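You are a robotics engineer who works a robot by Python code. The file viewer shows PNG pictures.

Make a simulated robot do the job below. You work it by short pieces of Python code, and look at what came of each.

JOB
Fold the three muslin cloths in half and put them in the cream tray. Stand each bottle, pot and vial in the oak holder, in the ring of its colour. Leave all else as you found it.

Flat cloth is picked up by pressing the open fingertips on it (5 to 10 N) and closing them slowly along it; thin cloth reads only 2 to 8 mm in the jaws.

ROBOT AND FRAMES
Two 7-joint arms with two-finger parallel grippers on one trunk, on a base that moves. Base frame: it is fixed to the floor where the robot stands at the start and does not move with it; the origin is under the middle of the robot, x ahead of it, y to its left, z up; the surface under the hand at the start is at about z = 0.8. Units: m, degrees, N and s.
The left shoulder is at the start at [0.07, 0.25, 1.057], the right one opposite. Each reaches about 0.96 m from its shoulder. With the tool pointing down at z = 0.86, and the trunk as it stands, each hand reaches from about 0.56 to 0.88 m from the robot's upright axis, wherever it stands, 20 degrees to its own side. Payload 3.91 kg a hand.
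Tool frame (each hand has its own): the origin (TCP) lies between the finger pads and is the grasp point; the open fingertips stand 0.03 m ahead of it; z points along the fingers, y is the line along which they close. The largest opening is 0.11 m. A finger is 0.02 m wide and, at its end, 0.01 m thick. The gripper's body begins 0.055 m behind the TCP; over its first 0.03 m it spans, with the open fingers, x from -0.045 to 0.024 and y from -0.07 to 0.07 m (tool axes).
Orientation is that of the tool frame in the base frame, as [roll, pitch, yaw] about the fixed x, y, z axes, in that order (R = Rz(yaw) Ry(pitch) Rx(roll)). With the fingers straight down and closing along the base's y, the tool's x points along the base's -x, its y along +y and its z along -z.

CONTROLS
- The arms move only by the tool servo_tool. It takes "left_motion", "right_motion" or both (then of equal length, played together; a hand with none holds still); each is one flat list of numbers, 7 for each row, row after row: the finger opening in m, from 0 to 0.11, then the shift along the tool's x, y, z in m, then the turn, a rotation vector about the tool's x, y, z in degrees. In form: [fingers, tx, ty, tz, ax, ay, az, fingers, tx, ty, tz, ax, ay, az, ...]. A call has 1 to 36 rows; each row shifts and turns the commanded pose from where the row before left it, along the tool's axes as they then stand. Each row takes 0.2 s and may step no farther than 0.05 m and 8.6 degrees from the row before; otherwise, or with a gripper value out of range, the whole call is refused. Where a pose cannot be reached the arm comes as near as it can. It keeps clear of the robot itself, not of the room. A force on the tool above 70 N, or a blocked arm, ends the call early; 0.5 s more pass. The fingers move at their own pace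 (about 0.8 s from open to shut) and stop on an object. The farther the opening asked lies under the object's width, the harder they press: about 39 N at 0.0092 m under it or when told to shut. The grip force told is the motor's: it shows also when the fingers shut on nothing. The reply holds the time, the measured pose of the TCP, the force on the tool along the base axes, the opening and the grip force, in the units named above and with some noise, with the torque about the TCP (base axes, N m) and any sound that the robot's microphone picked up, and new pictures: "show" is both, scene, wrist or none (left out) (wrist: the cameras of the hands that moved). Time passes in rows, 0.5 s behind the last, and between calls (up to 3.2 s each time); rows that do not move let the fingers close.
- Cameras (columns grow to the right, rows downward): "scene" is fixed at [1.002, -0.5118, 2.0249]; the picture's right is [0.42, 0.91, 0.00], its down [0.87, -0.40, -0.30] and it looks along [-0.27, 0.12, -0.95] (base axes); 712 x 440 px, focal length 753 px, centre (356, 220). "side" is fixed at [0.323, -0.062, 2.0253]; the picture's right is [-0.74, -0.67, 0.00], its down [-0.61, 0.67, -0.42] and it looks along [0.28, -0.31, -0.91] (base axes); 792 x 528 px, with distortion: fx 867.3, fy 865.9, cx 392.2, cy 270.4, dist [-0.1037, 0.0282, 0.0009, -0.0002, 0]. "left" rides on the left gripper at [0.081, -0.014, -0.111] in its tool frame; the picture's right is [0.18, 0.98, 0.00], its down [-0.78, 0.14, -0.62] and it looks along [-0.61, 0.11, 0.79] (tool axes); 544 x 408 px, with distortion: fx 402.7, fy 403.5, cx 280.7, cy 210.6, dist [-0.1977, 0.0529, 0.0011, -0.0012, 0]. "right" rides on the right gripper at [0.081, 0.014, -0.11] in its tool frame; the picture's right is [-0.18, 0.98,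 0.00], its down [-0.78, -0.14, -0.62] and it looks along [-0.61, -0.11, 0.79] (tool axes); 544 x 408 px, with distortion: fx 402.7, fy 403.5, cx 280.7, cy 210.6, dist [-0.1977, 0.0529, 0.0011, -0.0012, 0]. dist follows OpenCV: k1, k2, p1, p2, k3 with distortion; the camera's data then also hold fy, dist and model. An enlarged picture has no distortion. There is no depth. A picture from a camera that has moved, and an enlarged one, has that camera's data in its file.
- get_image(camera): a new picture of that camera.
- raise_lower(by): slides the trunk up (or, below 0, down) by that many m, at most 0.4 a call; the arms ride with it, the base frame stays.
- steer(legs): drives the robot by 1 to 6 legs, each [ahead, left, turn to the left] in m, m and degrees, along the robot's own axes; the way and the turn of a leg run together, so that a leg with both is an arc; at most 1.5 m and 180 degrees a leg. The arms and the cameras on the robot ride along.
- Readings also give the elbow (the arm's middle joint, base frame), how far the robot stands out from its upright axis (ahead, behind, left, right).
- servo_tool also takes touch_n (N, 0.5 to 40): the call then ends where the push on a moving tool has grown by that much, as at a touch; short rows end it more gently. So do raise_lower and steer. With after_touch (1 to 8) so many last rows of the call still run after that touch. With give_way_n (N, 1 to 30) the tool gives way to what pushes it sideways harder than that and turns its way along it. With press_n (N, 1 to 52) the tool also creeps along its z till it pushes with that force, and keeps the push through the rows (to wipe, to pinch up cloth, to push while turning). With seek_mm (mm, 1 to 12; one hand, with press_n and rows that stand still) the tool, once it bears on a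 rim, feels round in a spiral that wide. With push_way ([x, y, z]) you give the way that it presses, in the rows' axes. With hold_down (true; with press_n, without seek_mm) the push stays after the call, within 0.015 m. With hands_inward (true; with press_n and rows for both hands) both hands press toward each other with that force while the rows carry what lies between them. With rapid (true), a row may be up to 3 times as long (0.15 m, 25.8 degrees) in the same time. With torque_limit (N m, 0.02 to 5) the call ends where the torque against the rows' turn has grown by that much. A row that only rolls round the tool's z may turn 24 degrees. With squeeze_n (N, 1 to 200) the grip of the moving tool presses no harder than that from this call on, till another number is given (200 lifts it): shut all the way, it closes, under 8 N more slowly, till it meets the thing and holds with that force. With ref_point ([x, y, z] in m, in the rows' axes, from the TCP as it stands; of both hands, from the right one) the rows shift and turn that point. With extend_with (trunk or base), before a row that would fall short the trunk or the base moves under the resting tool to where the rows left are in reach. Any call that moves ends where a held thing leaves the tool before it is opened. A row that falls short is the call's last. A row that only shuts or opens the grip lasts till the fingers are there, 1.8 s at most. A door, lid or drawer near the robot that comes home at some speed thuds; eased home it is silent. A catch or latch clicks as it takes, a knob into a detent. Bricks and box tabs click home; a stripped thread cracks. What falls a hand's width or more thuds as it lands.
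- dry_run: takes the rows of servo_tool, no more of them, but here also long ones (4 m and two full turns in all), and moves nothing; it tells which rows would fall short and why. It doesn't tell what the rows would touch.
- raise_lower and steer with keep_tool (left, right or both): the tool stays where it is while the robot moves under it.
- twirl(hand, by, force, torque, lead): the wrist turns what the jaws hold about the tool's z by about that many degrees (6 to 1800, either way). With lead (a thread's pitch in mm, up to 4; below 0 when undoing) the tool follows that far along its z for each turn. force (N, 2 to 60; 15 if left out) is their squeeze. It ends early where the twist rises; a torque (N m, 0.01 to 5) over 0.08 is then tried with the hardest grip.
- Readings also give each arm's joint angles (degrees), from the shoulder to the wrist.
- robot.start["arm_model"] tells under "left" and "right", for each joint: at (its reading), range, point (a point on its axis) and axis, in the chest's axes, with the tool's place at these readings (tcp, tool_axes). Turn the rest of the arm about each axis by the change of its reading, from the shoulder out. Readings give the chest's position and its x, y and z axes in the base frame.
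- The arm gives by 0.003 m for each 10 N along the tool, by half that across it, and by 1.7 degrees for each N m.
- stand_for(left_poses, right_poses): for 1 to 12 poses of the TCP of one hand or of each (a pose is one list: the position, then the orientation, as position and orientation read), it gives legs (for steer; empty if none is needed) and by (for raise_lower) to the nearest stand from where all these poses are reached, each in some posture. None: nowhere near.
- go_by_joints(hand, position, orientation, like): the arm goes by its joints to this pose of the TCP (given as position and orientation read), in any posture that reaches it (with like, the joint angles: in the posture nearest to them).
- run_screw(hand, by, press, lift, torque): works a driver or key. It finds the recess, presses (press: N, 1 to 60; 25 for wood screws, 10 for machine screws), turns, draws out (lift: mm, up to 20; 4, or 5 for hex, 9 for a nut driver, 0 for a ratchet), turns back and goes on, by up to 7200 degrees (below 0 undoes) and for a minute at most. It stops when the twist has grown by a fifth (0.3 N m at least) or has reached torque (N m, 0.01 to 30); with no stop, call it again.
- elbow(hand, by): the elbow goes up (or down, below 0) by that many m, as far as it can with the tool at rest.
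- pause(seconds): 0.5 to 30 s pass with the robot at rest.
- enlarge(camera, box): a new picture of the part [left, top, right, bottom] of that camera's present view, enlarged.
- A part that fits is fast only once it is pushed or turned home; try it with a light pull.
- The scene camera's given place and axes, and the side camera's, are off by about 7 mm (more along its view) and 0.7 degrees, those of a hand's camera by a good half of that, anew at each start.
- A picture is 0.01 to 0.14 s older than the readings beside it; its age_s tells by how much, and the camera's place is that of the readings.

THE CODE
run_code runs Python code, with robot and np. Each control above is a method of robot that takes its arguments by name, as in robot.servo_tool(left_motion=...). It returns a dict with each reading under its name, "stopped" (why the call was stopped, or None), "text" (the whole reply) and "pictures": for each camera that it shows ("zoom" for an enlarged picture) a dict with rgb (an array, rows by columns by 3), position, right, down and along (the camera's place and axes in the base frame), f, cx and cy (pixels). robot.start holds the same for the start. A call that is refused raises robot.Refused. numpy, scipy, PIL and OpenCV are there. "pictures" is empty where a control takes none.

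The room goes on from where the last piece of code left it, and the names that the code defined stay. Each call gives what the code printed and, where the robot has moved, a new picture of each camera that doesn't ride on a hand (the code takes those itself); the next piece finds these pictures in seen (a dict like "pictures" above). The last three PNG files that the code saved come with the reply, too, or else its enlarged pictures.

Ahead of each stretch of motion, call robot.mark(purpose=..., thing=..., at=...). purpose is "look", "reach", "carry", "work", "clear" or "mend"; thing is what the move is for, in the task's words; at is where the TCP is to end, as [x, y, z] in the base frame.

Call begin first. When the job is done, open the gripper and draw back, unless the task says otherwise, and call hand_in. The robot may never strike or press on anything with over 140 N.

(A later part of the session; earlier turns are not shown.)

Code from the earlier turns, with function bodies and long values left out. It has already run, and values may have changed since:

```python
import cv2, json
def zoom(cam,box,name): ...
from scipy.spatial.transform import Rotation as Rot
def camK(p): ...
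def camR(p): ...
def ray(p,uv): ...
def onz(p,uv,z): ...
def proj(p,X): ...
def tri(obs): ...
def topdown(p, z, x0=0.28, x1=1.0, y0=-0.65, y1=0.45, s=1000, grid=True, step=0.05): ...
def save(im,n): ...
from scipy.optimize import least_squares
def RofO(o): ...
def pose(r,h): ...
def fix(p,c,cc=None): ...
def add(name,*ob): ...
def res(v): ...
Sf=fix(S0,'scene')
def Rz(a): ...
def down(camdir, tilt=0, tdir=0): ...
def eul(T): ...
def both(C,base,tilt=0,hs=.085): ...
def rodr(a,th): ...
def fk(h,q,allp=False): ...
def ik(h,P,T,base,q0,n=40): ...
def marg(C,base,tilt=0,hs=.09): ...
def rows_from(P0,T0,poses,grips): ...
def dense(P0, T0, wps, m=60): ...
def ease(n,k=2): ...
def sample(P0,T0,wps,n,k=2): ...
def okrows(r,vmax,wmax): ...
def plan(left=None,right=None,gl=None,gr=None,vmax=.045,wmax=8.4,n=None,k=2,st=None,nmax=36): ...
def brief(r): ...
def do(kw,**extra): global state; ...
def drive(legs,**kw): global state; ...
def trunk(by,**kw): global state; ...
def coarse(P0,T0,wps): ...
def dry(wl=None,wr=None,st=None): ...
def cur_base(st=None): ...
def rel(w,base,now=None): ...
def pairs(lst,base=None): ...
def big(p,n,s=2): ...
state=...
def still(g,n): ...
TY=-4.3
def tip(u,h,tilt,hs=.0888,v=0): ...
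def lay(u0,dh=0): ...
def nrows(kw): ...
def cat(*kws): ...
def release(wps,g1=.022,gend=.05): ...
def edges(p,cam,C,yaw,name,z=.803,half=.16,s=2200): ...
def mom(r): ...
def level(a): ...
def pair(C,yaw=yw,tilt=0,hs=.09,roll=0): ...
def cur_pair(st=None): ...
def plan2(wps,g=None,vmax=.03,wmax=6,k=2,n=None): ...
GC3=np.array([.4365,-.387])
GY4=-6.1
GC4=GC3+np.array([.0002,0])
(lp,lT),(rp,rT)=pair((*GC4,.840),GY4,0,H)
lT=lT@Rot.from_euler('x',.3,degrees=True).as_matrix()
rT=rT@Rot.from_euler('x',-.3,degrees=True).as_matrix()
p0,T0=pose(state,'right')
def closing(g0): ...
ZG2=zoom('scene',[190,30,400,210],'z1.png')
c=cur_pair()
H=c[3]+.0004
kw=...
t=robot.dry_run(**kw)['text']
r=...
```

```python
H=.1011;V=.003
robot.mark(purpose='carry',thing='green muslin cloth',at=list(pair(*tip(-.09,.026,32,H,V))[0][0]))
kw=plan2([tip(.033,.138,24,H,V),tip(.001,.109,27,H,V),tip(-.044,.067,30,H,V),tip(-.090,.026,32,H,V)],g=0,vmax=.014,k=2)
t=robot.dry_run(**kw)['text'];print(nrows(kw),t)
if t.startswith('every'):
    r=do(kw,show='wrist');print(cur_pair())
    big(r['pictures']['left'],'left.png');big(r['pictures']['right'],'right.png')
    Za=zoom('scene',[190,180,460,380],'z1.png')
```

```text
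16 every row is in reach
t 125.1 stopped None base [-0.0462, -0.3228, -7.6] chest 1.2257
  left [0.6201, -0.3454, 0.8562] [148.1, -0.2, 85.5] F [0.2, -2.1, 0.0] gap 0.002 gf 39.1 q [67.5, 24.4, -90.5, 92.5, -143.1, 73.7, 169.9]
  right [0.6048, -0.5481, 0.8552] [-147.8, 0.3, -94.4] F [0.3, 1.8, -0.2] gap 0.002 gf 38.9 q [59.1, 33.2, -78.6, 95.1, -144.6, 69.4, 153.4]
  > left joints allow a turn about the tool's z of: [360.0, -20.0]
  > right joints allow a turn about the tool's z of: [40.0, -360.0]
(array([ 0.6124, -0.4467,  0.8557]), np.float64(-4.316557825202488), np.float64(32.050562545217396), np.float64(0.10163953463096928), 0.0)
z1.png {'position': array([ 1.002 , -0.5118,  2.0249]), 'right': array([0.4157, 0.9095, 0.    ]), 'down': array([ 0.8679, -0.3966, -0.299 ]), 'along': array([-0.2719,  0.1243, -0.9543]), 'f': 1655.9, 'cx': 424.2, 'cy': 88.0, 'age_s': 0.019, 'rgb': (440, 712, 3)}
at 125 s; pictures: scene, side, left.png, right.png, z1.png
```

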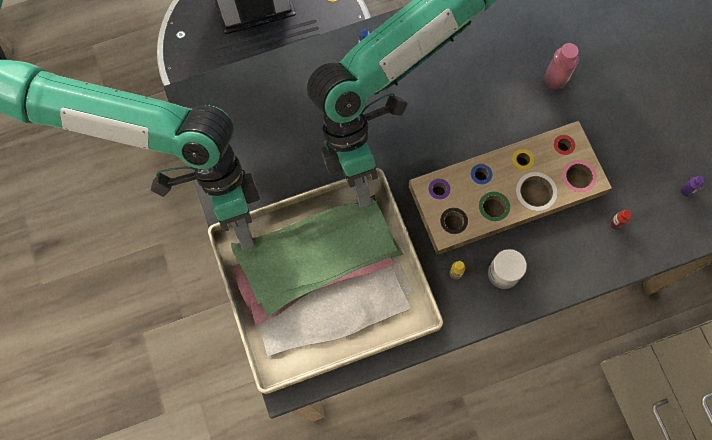

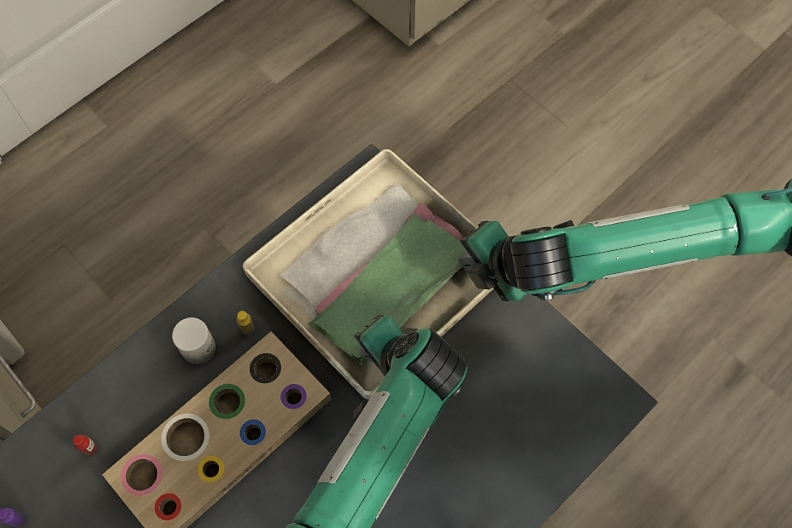

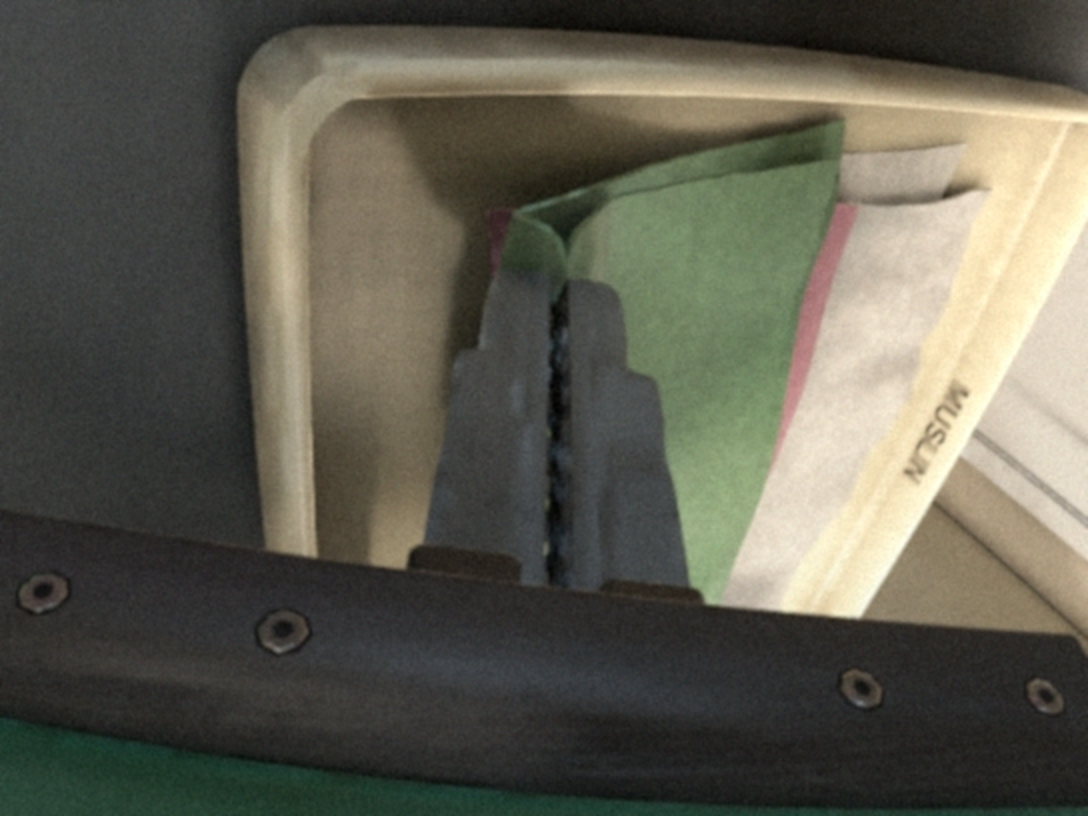

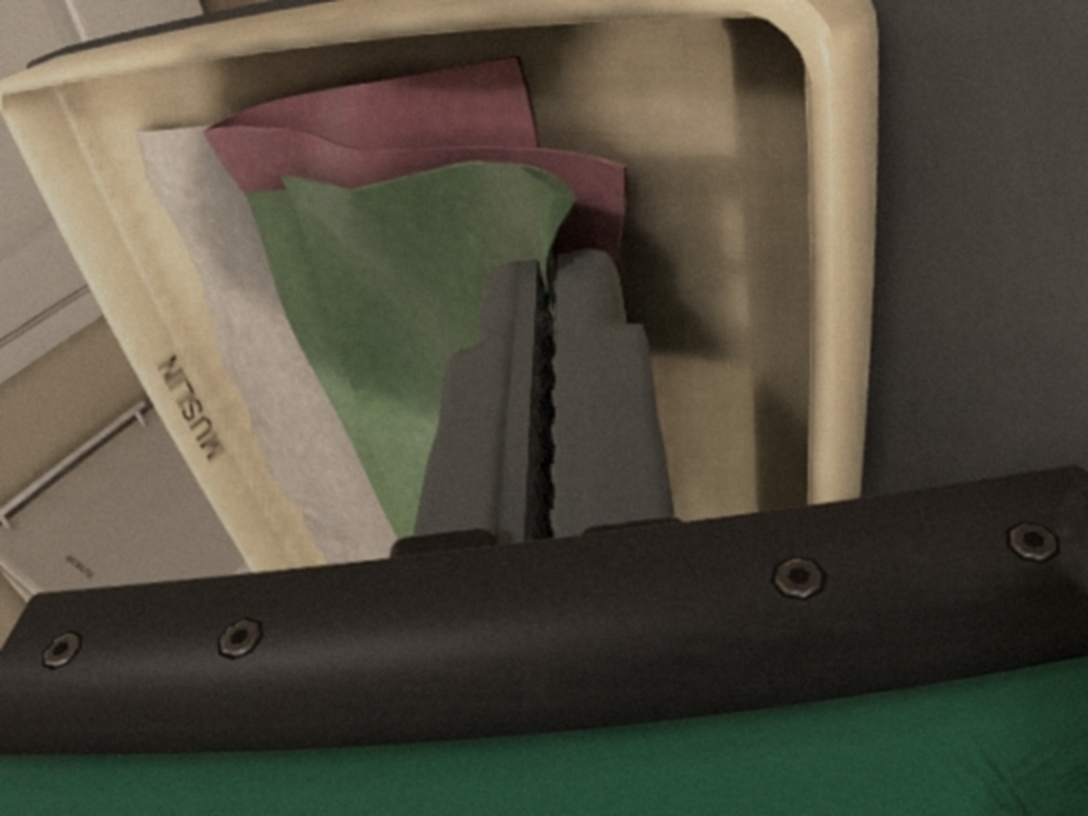

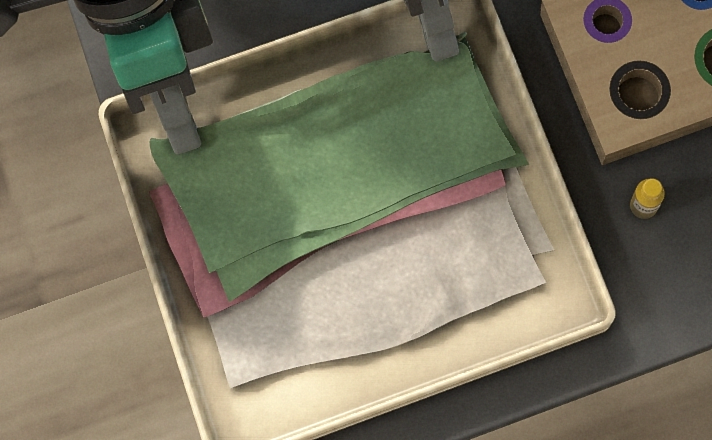

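```python
A1=zoom('scene',[410,160,528,233],'z1.png');A2=zoom('scene',[500,130,618,215],'z2.png');A3=zoom('scene',[430,235,548,308],'z3.png')
```

```text
z1.png {'position': array([ 1.002 , -0.5118,  2.0249]), 'right': array([0.4157, 0.9095, 0.    ]), 'down': array([ 0.8679, -0.3966, -0.299 ]), 'along': array([-0.2719,  0.1243, -0.9543]), 'f': 4536.8, 'cx': -325.1, 'cy': 361.6, 'age_s': 0.019, 'rgb': (440, 712, 3)}
z2.png {'position': array([ 1.002 , -0.5118,  2.0249]), 'right': array([0.4157, 0.9095, 0.    ]), 'down': array([ 0.8679, -0.3966, -0.299 ]), 'along': array([-0.2719,  0.1243, -0.9543]), 'f': 3896.3, 'cx': -694.8, 'cy': 465.9, 'age_s': 0.019, 'rgb': (440, 712, 3)}
z3.png {'position': array([ 1.002 , -0.5118,  2.0249]), 'right': array([0.4157, 0.9095, 0.    ]), 'down': array([ 0.8679, -0.3966, -0.299 ]), 'along': array([-0.2719,  0.1243, -0.9543]), 'f': 4536.8, 'cx': -445.6, 'cy': -90.4, 'age_s': 0.019, 'rgb': (440, 712, 3)}
at 125 s; pictures: z1.png, z2.png, z3.png
```

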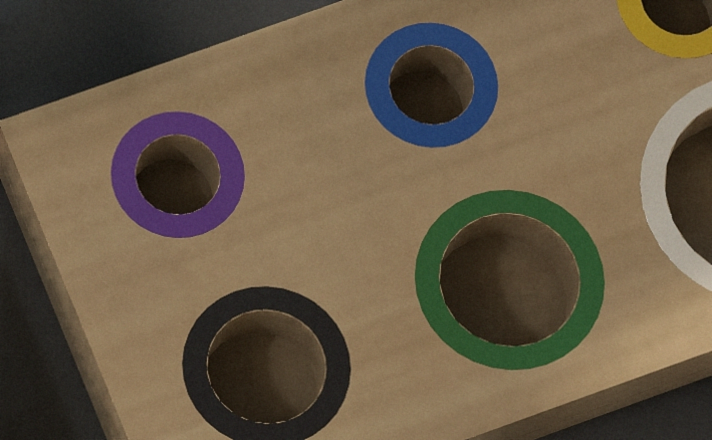

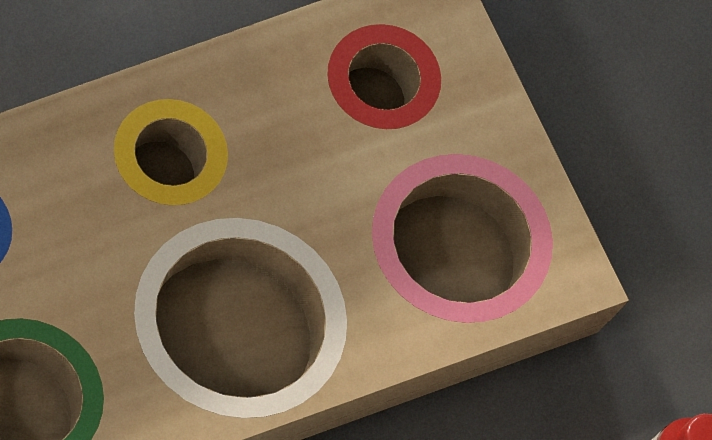

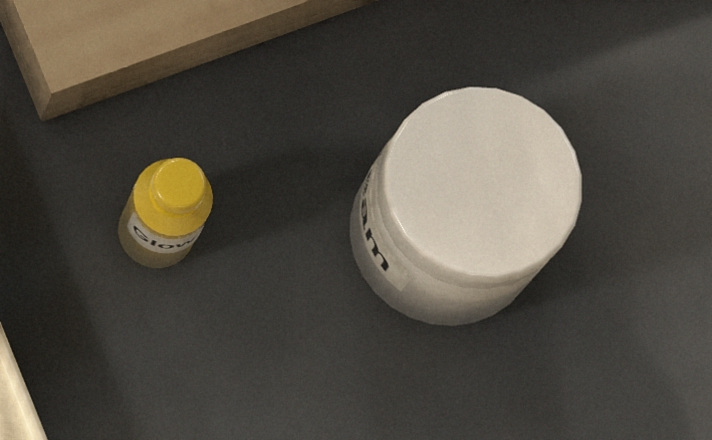

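```python
B1=zoom('side',[150,295,282,383],'z1.png');B2=zoom('side',[195,350,327,455],'z2.png');B3=zoom('side',[60,410,232,528],'z3.png')
```

```text
z1.png {'position': array([ 0.323 , -0.062 ,  2.0253]), 'right': array([-0.7391, -0.6736,  0.    ]), 'down': array([-0.6124,  0.6721, -0.4163]), 'along': array([ 0.2804, -0.3077, -0.9092]), 'f': 5099.6, 'cx': 1439.3, 'cy': -145.2, 'age_s': 0.027, 'rgb': (524, 792, 3)}
z2.png {'position': array([ 0.323 , -0.062 ,  2.0253]), 'right': array([-0.7391, -0.6736,  0.    ]), 'down': array([-0.6124,  0.6721, -0.4163]), 'along': array([ 0.2804, -0.3077, -0.9092]), 'f': 4252.4, 'cx': 1043.9, 'cy': -391.5, 'age_s': 0.027, 'rgb': (524, 792, 3)}
z3.png {'position': array([ 0.323 , -0.062 ,  2.0253]), 'right': array([-0.7391, -0.6736,  0.    ]), 'down': array([-0.6124,  0.6721, -0.4163]), 'along': array([ 0.2804, -0.3077, -0.9092]), 'f': 3682.1, 'cx': 1459.8, 'cy': -597.0, 'age_s': 0.027, 'rgb': (524, 792, 3)}
at 125 s; pictures: z1.png, z2.png, z3.png
```

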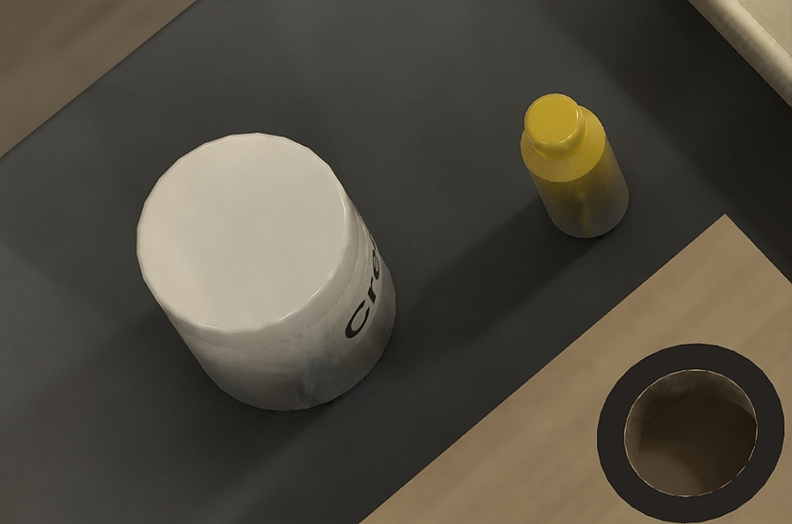

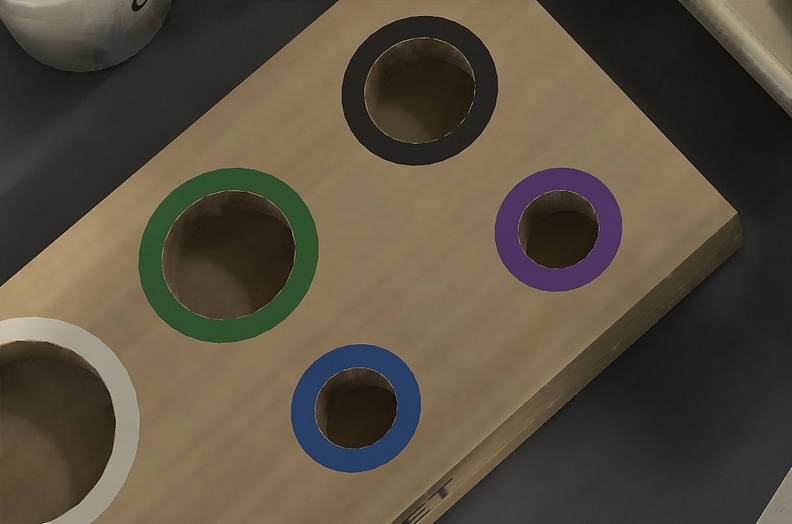

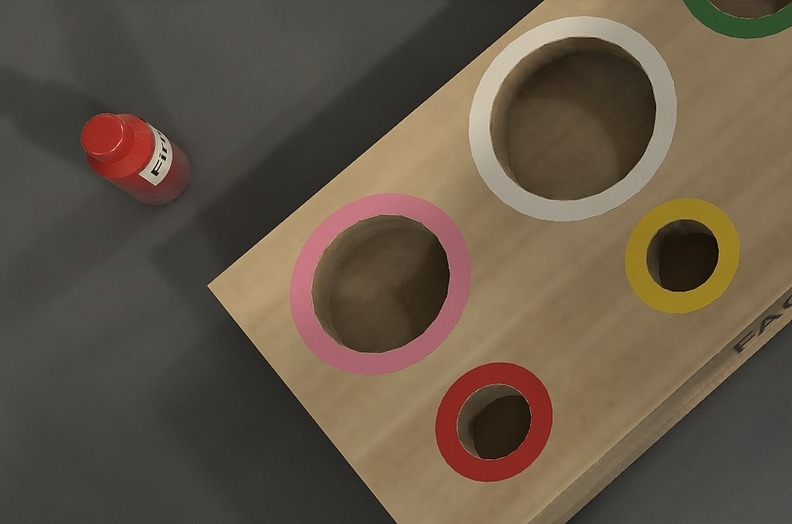

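```python
from scipy.ndimage import map_coordinates, gaussian_filter
from scipy.optimize import minimize
def circ(c,r,th): return np.stack([c[0]+r*np.cos(th),c[1]+r*np.sin(th),np.full(len(th),c[2])],1)
def samp(im,uv): return np.stack([map_coordinates(im[...,k],[uv[:,1]-.5,uv[:,0]-.5],order=1,mode='nearest') for k in range(3)],1)
def prep(p,s=1.0): return gaussian_filter(p['rgb'].astype(float),(s,s,0))
def edgepts(p,c,r,th,w=.002,im=None,minstr=3):
    # strongest colour edge along each radius
    im=prep(p) if im is None else im
    rs=np.linspace(r-w,r+w,41);out=[]
    for a in th:
        P=np.stack([c[0]+rs*np.cos(a),c[1]+rs*np.sin(a),np.full(41,c[2])],1);uv=proj(p,P)
        if uv.min()<2 or uv[:,0].max()>im.shape[1]-2 or uv[:,1].max()>im.shape[0]-2: continue
        v=samp(im,uv);g=np.linalg.norm(v[4:]-v[:-4],axis=1);k=int(g.argmax())
        if g[k]<minstr or k in(0,len(g)-1): continue
        d=(g[k-1]-g[k+1])/(2*(g[k-1]-2*g[k]+g[k+1])+1e-9)
        rr=np.interp(k+2+d,np.arange(41),rs);out.append([c[0]+rr*np.cos(a),c[1]+rr*np.sin(a)])
    return np.array(out)
def fitcirc(p,c,r,th=None,w=.003,fixr=False):
    th=np.linspace(0,2*np.pi,72,endpoint=False) if th is None else th
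    im=prep(p);c=np.array(c,float)
    for ww in (w,.0015,.001):
        E=edgepts(p,c,r,th,ww,im)
        if len(E)<8: return c,r,9,0
        f=lambda v:np.hypot(E[:,0]-v[0],E[:,1]-v[1])-(r if fixr else v[2])
        s=least_squares(f,[c[0],c[1],r],loss='cauchy',f_scale=.00015,x_scale=.001)
        c[:2]=s.x[:2];r=r if fixr else s.x[2]
    return c,r,float(np.median(abs(s.fun))),int((abs(s.fun)<.0003).sum())
RING={'purple':(.6652,-.2225,.018),'blue':(.6706,-.1472,.018),'yellow':(.6764,-.0719,.018),'red':(.6821,.0033,.018),'black':(.7252,-.2252,.0225),'green':(.7303,-.154,.0255),'white':(.7356,-.0785,.034),'pink':(.7418,-.001,.029)}
for k,(x,y,ro) in RING.items():
    for p,cn in ((A1 if y<-.1 else A2,'scene'),(B2 if y<-.1 else B3,'side')):
        q=fix(p,cn);o=fitcirc(q,(x,y,.837),ro);i=fitcirc(q,o[0],o[1]-.0065,w=.002)
        print(k,cn,o[0][:2],'ro %.4f'%o[1],o[3],'hole d %.4f'%(2*i[1]),i[3])
A3f=fix(A3,'scene');B1f=fix(B1,'side')
for n,a,b in (('yel cap',(179,181),(551.5,118.5)),('yel shoulder',(172.5,197),(563,143)),('yel base',(157.5,231),(585.5,200)),('pot top',(483,181.5),(243,232)),('pot base',(447.5,231),(290,313))):
    X,e=tri([(A3f,a),(B1f,b)]);print(n,X,np.round(e,4))
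print('vial d',80*((np.array([.8,-.2566,.845])-A3f['position'])@A3f['along'])/A3f['f'],'pot d',197*((np.array([.833,-.185,.862])-A3f['position'])@A3f['along'])/A3f['f'])
print('holder corner top/bottom',tri([(fix(A2,'scene'),(628,299)),(fix(B3,'side'),(207,286))]),tri([(A3f,(52,94)),(B1f,(725,214))]))
Xc=tri([(A3f,(52,94)),(B1f,(725,214))])[0]
for z in(.797,.8,.803): print(z,proj(A3f,[Xc[0],Xc[1],z]))
for z in(.803,.806,.809): print('hole floor',z,proj(fix(A1,'scene'),[.7303,-.154,z]),proj(fix(A1,'scene'),[.7303,-.154,.837]))
```

```text
purple scene [ 0.6654 -0.2227] ro 0.0184 72 hole d 0.0228 60
purple side [ 0.6651 -0.2226] ro 0.0184 72 hole d 0.0228 72
blue scene [ 0.671  -0.1474] ro 0.0183 72 hole d 0.0232 66
blue side [ 0.6709 -0.1473] ro 0.0184 72 hole d 0.0228 64
yellow scene [ 0.6766 -0.072 ] ro 0.0184 72 hole d 0.0231 71
yellow side [ 0.6767 -0.072 ] ro 0.0184 72 hole d 0.0231 72
red scene [0.6823 0.0033] ro 0.0184 72 hole d 0.0228 71
red side [0.6823 0.0033] ro 0.0184 72 hole d 0.0233 57
black scene [ 0.725  -0.2252] ro 0.0228 59 hole d 0.0321 61
black side [ 0.7247 -0.2251] ro 0.0228 72 hole d 0.0326 56
green scene [ 0.7303 -0.154 ] ro 0.0258 72 hole d 0.0381 66
green side [ 0.7301 -0.1538] ro 0.0258 72 hole d 0.0380 66
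white scene [ 0.7359 -0.0785] ro 0.0337 72 hole d 0.0538 72
white side [ 0.736  -0.0786] ro 0.0337 72 hole d 0.0539 72
pink scene [ 0.7417 -0.0012] ro 0.0288 71 hole d 0.0437 71
pink side [ 0.7418 -0.0012] ro 0.0288 72 hole d 0.0437 71
yel cap [ 0.7994 -0.2555  0.8608] [0.0003 0.0003]
yel shoulder [ 0.7996 -0.2555  0.8439] [0.0001 0.0001]
yel base [ 0.7999 -0.255   0.8046] [0.0002 0.0002]
pot top [ 0.8327 -0.1844  0.8632] [0.0001 0.0001]
pot base [ 0.8328 -0.1836  0.8059] [0.0001 0.0001]
vial d 0.02113464045785777 pot d 0.05128861991811143
holder corner top/bottom (array([0.7821, 0.0365, 0.8371]), [0.00022665580454414932, 0.000226655804544261]) (array([ 0.7594, -0.2705,  0.8359]), [6.378155343137933e-05, 6.378155343127138e-05])
0.797 [[ 38.9937 130.534 ]]
0.8 [[ 39.9572 127.8123]]
0.803 [[ 40.9252 125.078 ]]
hole floor 0.803 [[489.8335 317.6281]] [[509.5531 279.468 ]]
hole floor 0.806 [[491.5328 314.3398]] [[509.5531 279.468 ]]
hole floor 0.809 [[493.2398 311.0365]] [[509.5531 279.468 ]]
at 125 s; pictures: none, as the robot has not moved
```

```python
robot.mark(purpose='clear',thing='green muslin cloth',at=[.357,-.217,.907])
(a,A),(b,B)=pose(state,'left'),pose(state,'right')
TB=down(-4.3)
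wl=[(a-.035*A[:,2],A),((.53,-.32,.94),down(72,15,TY)),((.39,-.235,.935),down(12)),((.357,-.2175,.908),TB)]
wr=[(b-.035*B[:,2],B),((.52,-.57,.94),down(-85,15,TY)),((.44,-.68,.99),down(-60)),((.42,-.71,1.0),down(-50))]
kw=cat(dict(left_motion=still(.02,2),right_motion=still(.02,2)),plan(left=wl,right=wr,gl=lambda u:.02 if u<.3 else .04,gr=lambda u:.02 if u<.3 else .04,k=3))
t=robot.dry_run(**kw)['text'];print(nrows(kw),t)
if t.startswith('every'):
    r=do(kw,show='wrist')
    big(r['pictures']['left'],'left.png')
    Za=zoom('scene',[200,170,450,395],'z1.png')
    save(topdown(fix(Za,'scene'),.815,x0=.56,x1=.88,y0=-.63,y1=-.28,s=2400),'t2.png')
```

```text
18 every row is in reach
t 129.4 stopped None base [-0.0462, -0.3228, -7.6] chest 1.2251
  left [0.3564, -0.2186, 0.9067] [179.9, -0.2, -3.9] F [0.3, 0.0, 0.1] gap 0.04 gf 0.0 q [74.5, 46.2, -97.5, 132.6, -111.1, 83.7, 91.9]
  right [0.4196, -0.709, 1.0005] [-179.9, -0.4, -50.4] F [0.0, 0.0, -0.2] gap 0.04 gf 0.0 q [71.3, 62.7, -72.5, 116.2, -97.9, 94.2, 94.7]
  > left joints allow a turn about the tool's z of: [270.0, -80.0]
  > right joints allow a turn about the tool's z of: [80.0, -260.0]
z1.png {'position': array([ 1.002 , -0.5118,  2.0249]), 'right': array([0.4157, 0.9095, 0.    ]), 'down': array([ 0.8679, -0.3966, -0.299 ]), 'along': array([-0.2719,  0.1243, -0.9543]), 'f': 1472.0, 'cx': 416.6, 'cy': 97.8, 'age_s': 0.025, 'rgb': (440, 712, 3)}
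at 129 s; pictures: scene, side, left.png, z1.png, t2.png
```

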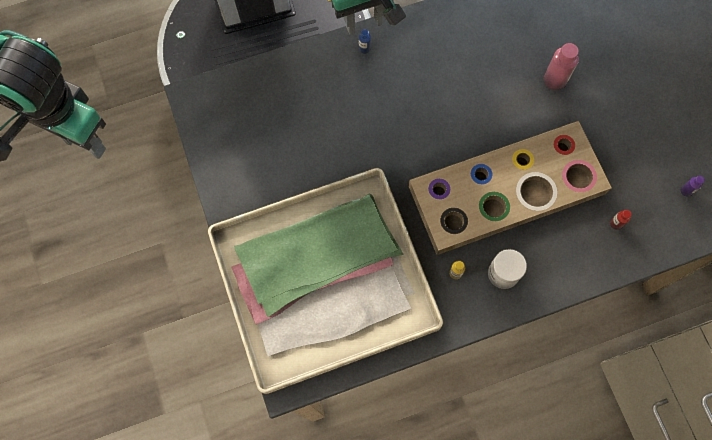

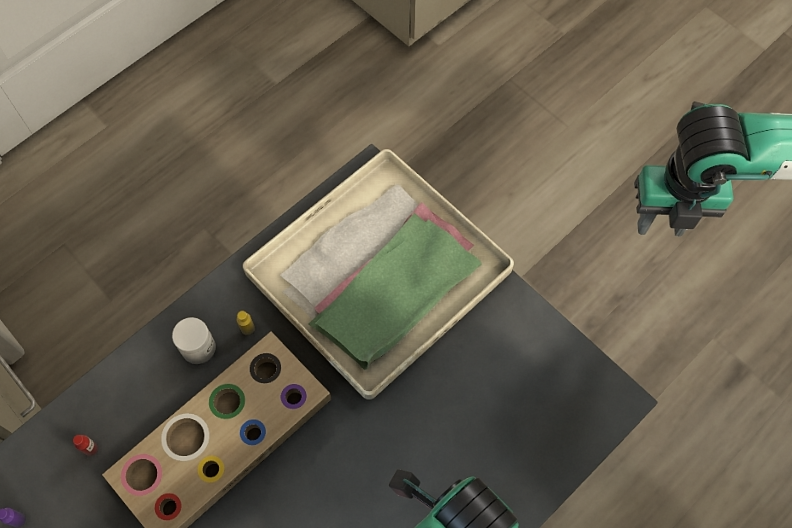

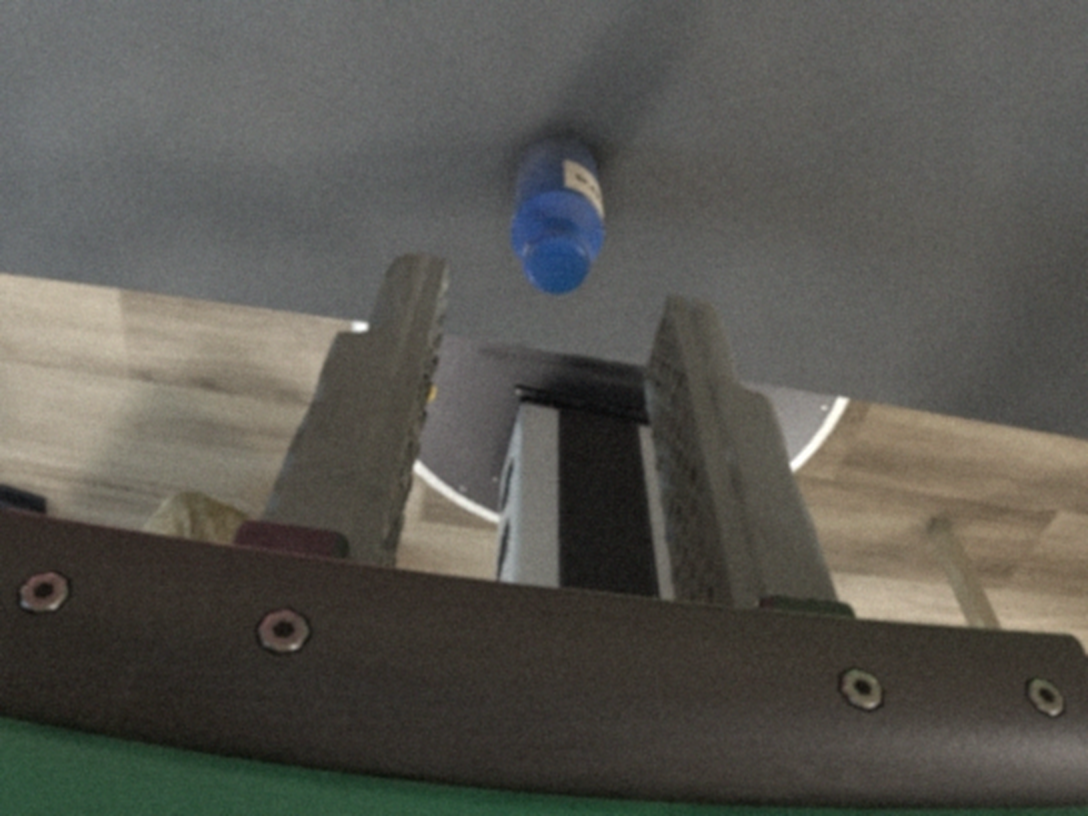

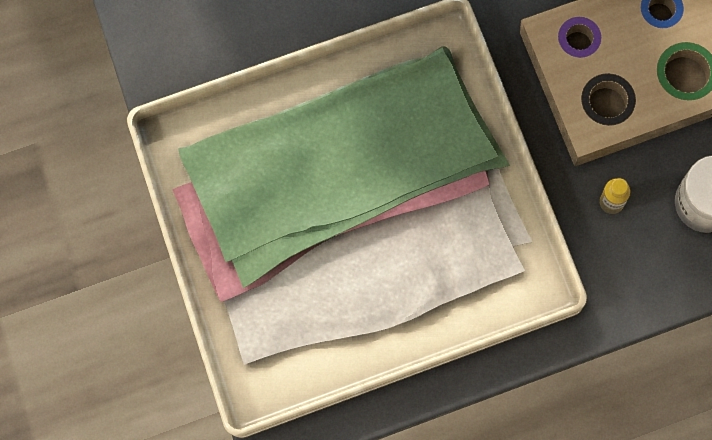

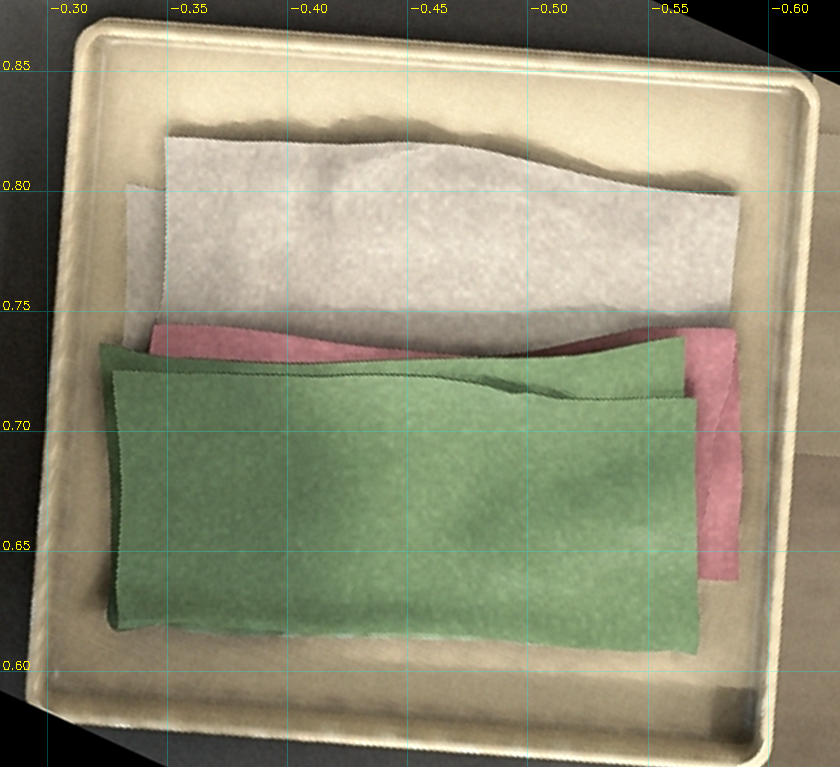

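```python
def zoomq(cam,box): return robot.enlarge(camera=cam,box=[int(round(b)) for b in box])['pictures']['zoom']
W1=zoomq('left',[180,55,380,205]);W1f=fix(W1,'left')
def draw(p,curves,name=None,s=2):
    im=cv2.resize(p['rgb'],None,fx=s,fy=s,interpolation=cv2.INTER_CUBIC)
    for P,col in curves:
        for u in proj(p,P): cv2.circle(im,(int(round(u[0]*s-.5)),int(round(u[1]*s-.5))),1,col,-1)
    if name: save(im,name)
    return im
TH=np.linspace(0,2*np.pi,40,endpoint=False)
P,T=pose(state,'left')
def fingers(P,T,g): return np.array([P+T@np.array([x,s*g/2,z]) for s in(-1,1) for x in(-.01,.01) for z in(.03,.025,.02,.015,.01)])
c=onz(W1f,proj(W1f,onz(fix(r['pictures']['left'],'left'),(556/2,264/2),.857))[0],.857);print(c)
draw(W1f,[(circ((c[0],c[1],z),rr,TH),(255,255,0)) for z,rr in((.801,.0105),(.8405,.0105),(.857,.0068))]+[(fingers(P,T,.04),(255,0,0))],'z1.png')
S2=zoomq('scene',[320,0,420,62]);S2f=fix(S2,'scene')
draw(S2f,[(circ((.3565,-.2175,z),rr,TH),(255,255,0)) for z,rr in((.805,.0105),(.8445,.0105),(.861,.0068))]+[(fingers(P,T,.04),(255,0,0))],'z2.png')
print(W1['f'])
```

```text
[ 0.3596 -0.2202  0.857 ]
1047.5
at 129 s; pictures: z1.png, z2.png
```

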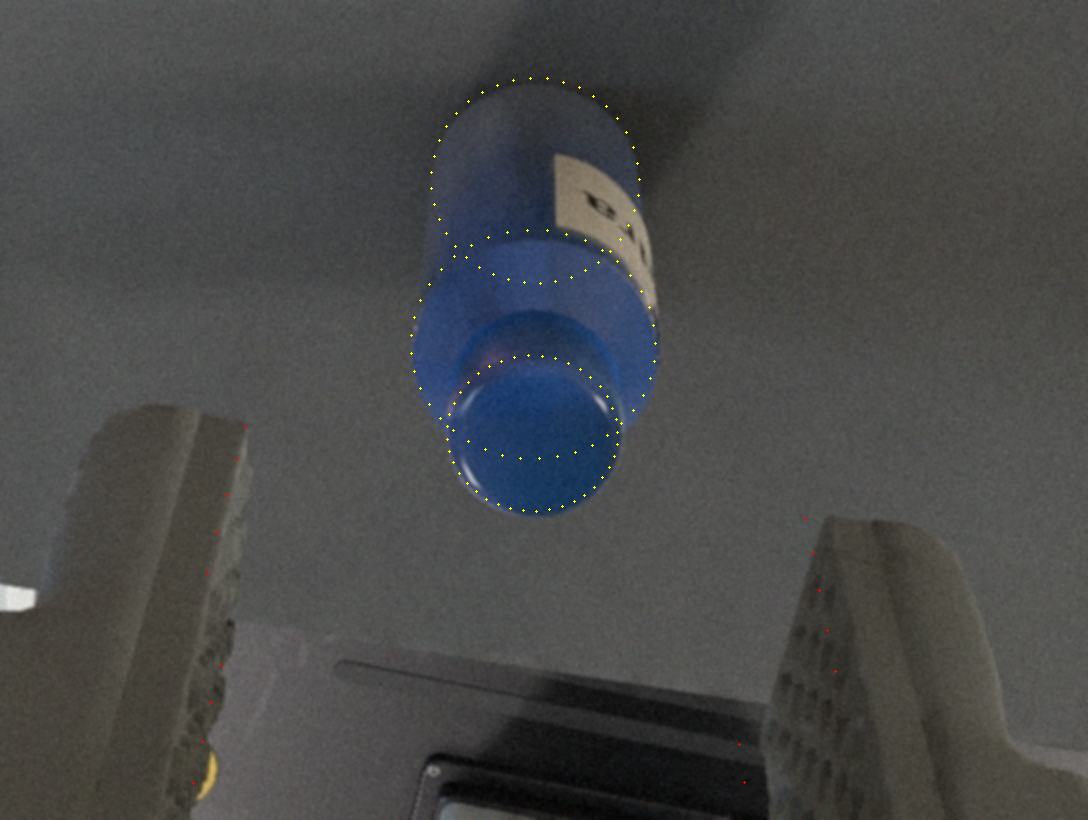

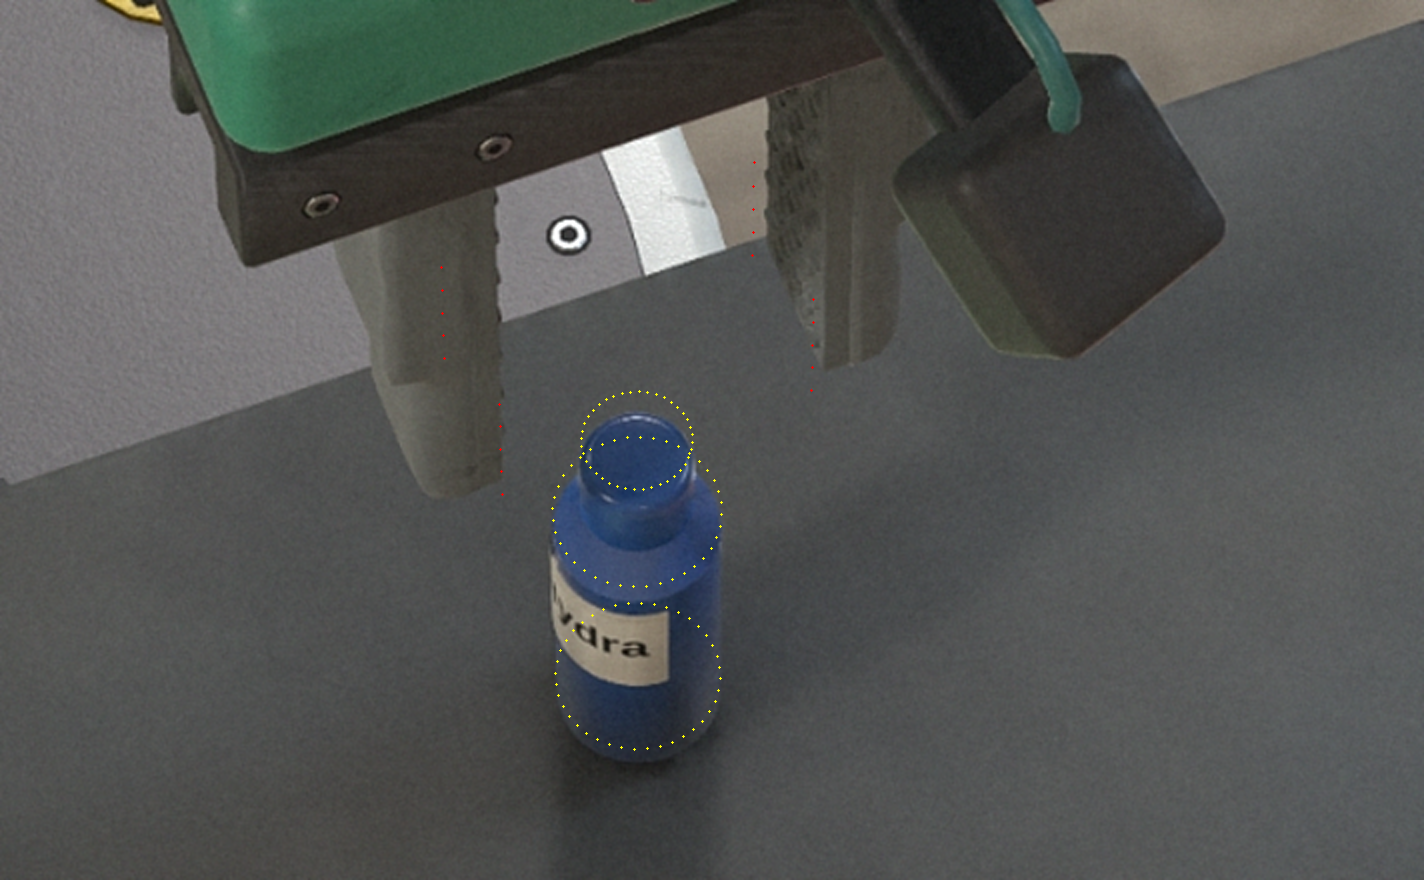

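```python
ZT=.801
robot.mark(purpose='reach',thing='blue vial',at=[.3592,-.2195,.862])
r=do(plan(left=[((.3592,-.2195,ZT+.061),TB)],gl=.034,vmax=.02,k=1))
r=do(dict(left_motion=still(0,2)),squeeze_n=20)
GP={'blue':pose(state,'left')}
W2=zoomq('left',[180,55,380,205]);W2f=fix(W2,'left')
P,T=pose(state,'left')
draw(W2f,[(circ((.3592,-.2203,z),rr,TH),(255,255,0)) for z,rr in((.801,.0105),(.8405,.0105),(.857,.0068))],'z1.png');
```

```text
t 130.6 stopped None base [-0.0462, -0.3228, -7.6] chest 1.2247
  left [0.3591, -0.2192, 0.8616] [-180.0, 0.0, -4.4] F [0.1, -0.1, 0.1] gap 0.034 gf 0.0 q [71.0, 45.2, -100.9, 129.0, -116.3, 80.1, 90.5]
  right [0.4196, -0.7087, 1.0007] [-179.9, -0.4, -50.4] F [0.1, -0.1, -0.1] gap 0.04 gf 0.0 q [71.3, 62.7, -72.4, 116.2, -97.8, 94.3, 94.8]
  > left joints allow a turn about the tool's z of: [280.0, -90.0]
t 132.0 stopped None base [-0.0463, -0.3228, -7.6] chest 1.2247
  left [0.3589, -0.2197, 0.8624] [180.0, -0.2, -4.4] F [0.1, 0.5, 1.9] gap 0.0196 gf 19.5 q [71.0, 45.1, -100.8, 129.1, -116.5, 80.3, 90.6]
  right [0.4196, -0.7087, 1.0006] [-179.9, -0.4, -50.4] F [0.0, -0.1, -0.2] gap 0.04 gf 0.0 q [71.3, 62.7, -72.5, 116.2, -97.8, 94.3, 94.8]
  > left joints allow a turn about the tool's z of: [280.0, -90.0]
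at 132 s; pictures: scene, side, z1.png
```

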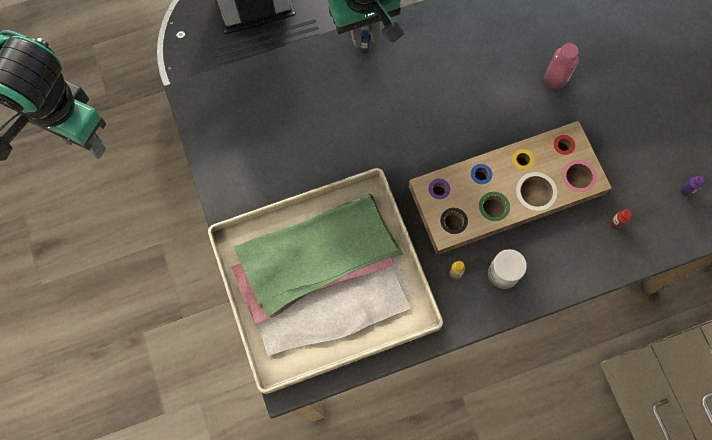

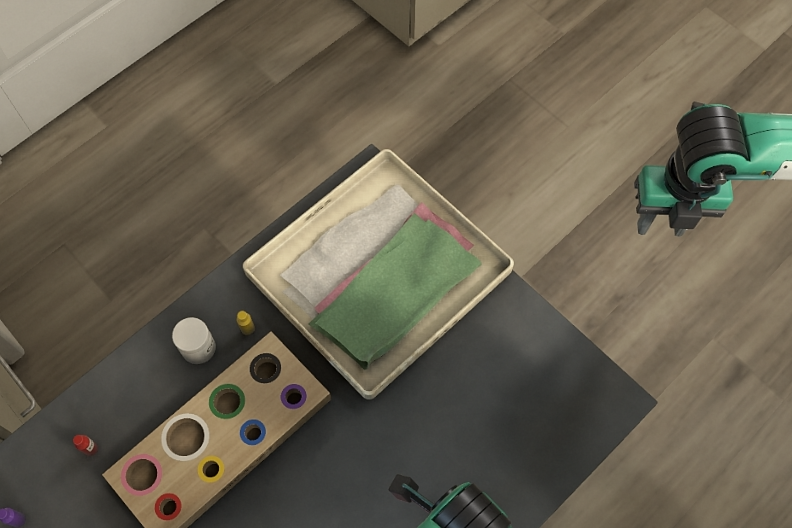

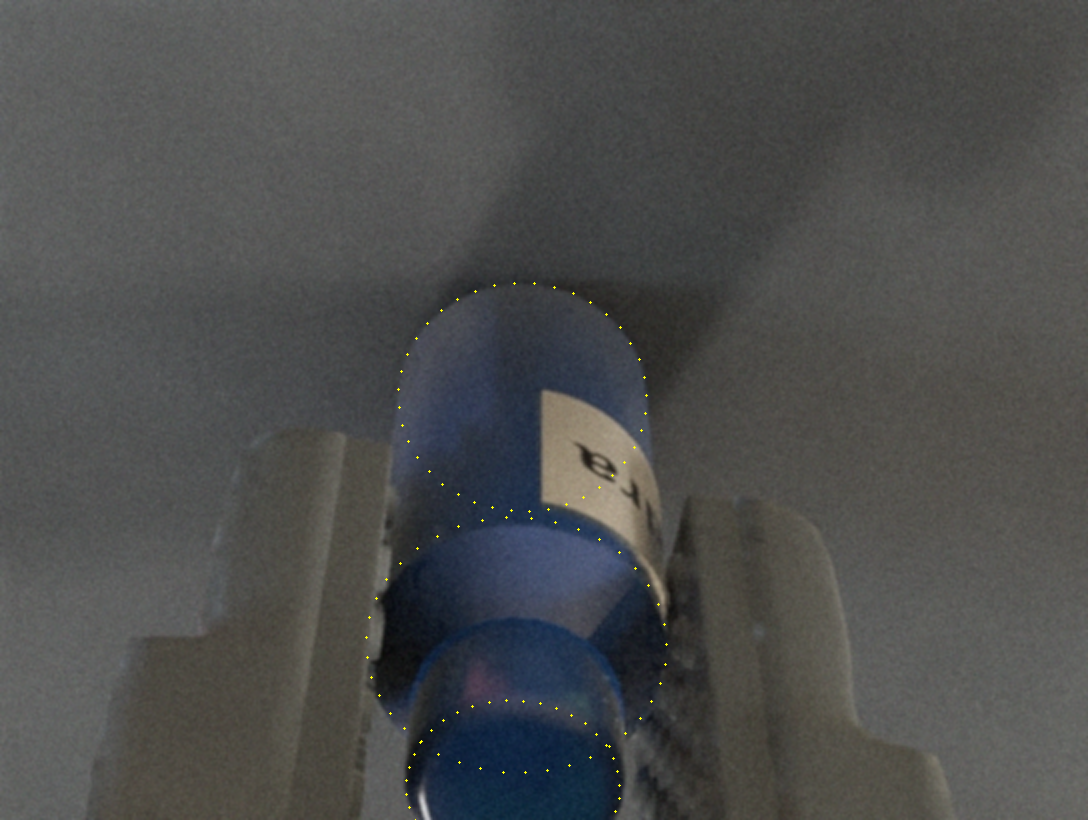

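```python
RC={'purple':(.6653,-.2226,.0184,.0115),'blue':(.671,-.1473,.0184,.0115),'yellow':(.6767,-.072,.0184,.0115),'red':(.6823,.0033,.0184,.0115),'black':(.7248,-.2251,.0228,.0161),'green':(.7302,-.1539,.0258,.019),'white':(.736,-.0785,.0337,.027),'pink':(.7418,-.0012,.0288,.0219)}
x,y=RC['blue'][:2]
robot.mark(purpose='carry',thing='blue vial',at=[x,y,.866])
P,T=pose(state,'left')
kw=plan(left=[(P+[.01,.002,.035],TB),((.52,-.18,.925),TB),((x-.012,y-.002,.915),TB),((x,y,.904),TB)],gl=0,vmax=.045,k=3)
t=robot.dry_run(**kw)['text'];print(nrows(kw),t)
r=do(kw,show='wrist')
big(r['pictures']['left'],'left.png')
W3=zoomq('left',[190,30,370,165]);W3f=fix(W3,'left')
big(W3,'z1.png')
u=proj(Sf,[x,y,.845])[0];S3=zoomq('scene',[u[0]-59,u[1]-40,u[0]+59,u[1]+33]);big(S3,'z2.png')
```

```text
13 every row is in reach
t 135.0 stopped None base [-0.0463, -0.3228, -7.6] chest 1.2243
  left [0.6713, -0.1476, 0.9025] [179.9, 0.0, -4.5] F [0.2, -0.1, -0.1] gap 0.0196 gf 19.0 q [79.6, 38.7, -92.5, 77.3, -96.1, 79.3, 42.3]
  right [0.4197, -0.7087, 1.0007] [-179.9, -0.4, -50.4] F [0.0, -0.1, -0.1] gap 0.04 gf 0.2 q [71.4, 62.8, -72.4, 116.4, -97.8, 94.3, 94.9]
  > left joints allow a turn about the tool's z of: [210.0, -130.0]
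at 135 s; pictures: scene, side, left.png, z1.png, z2.png
```

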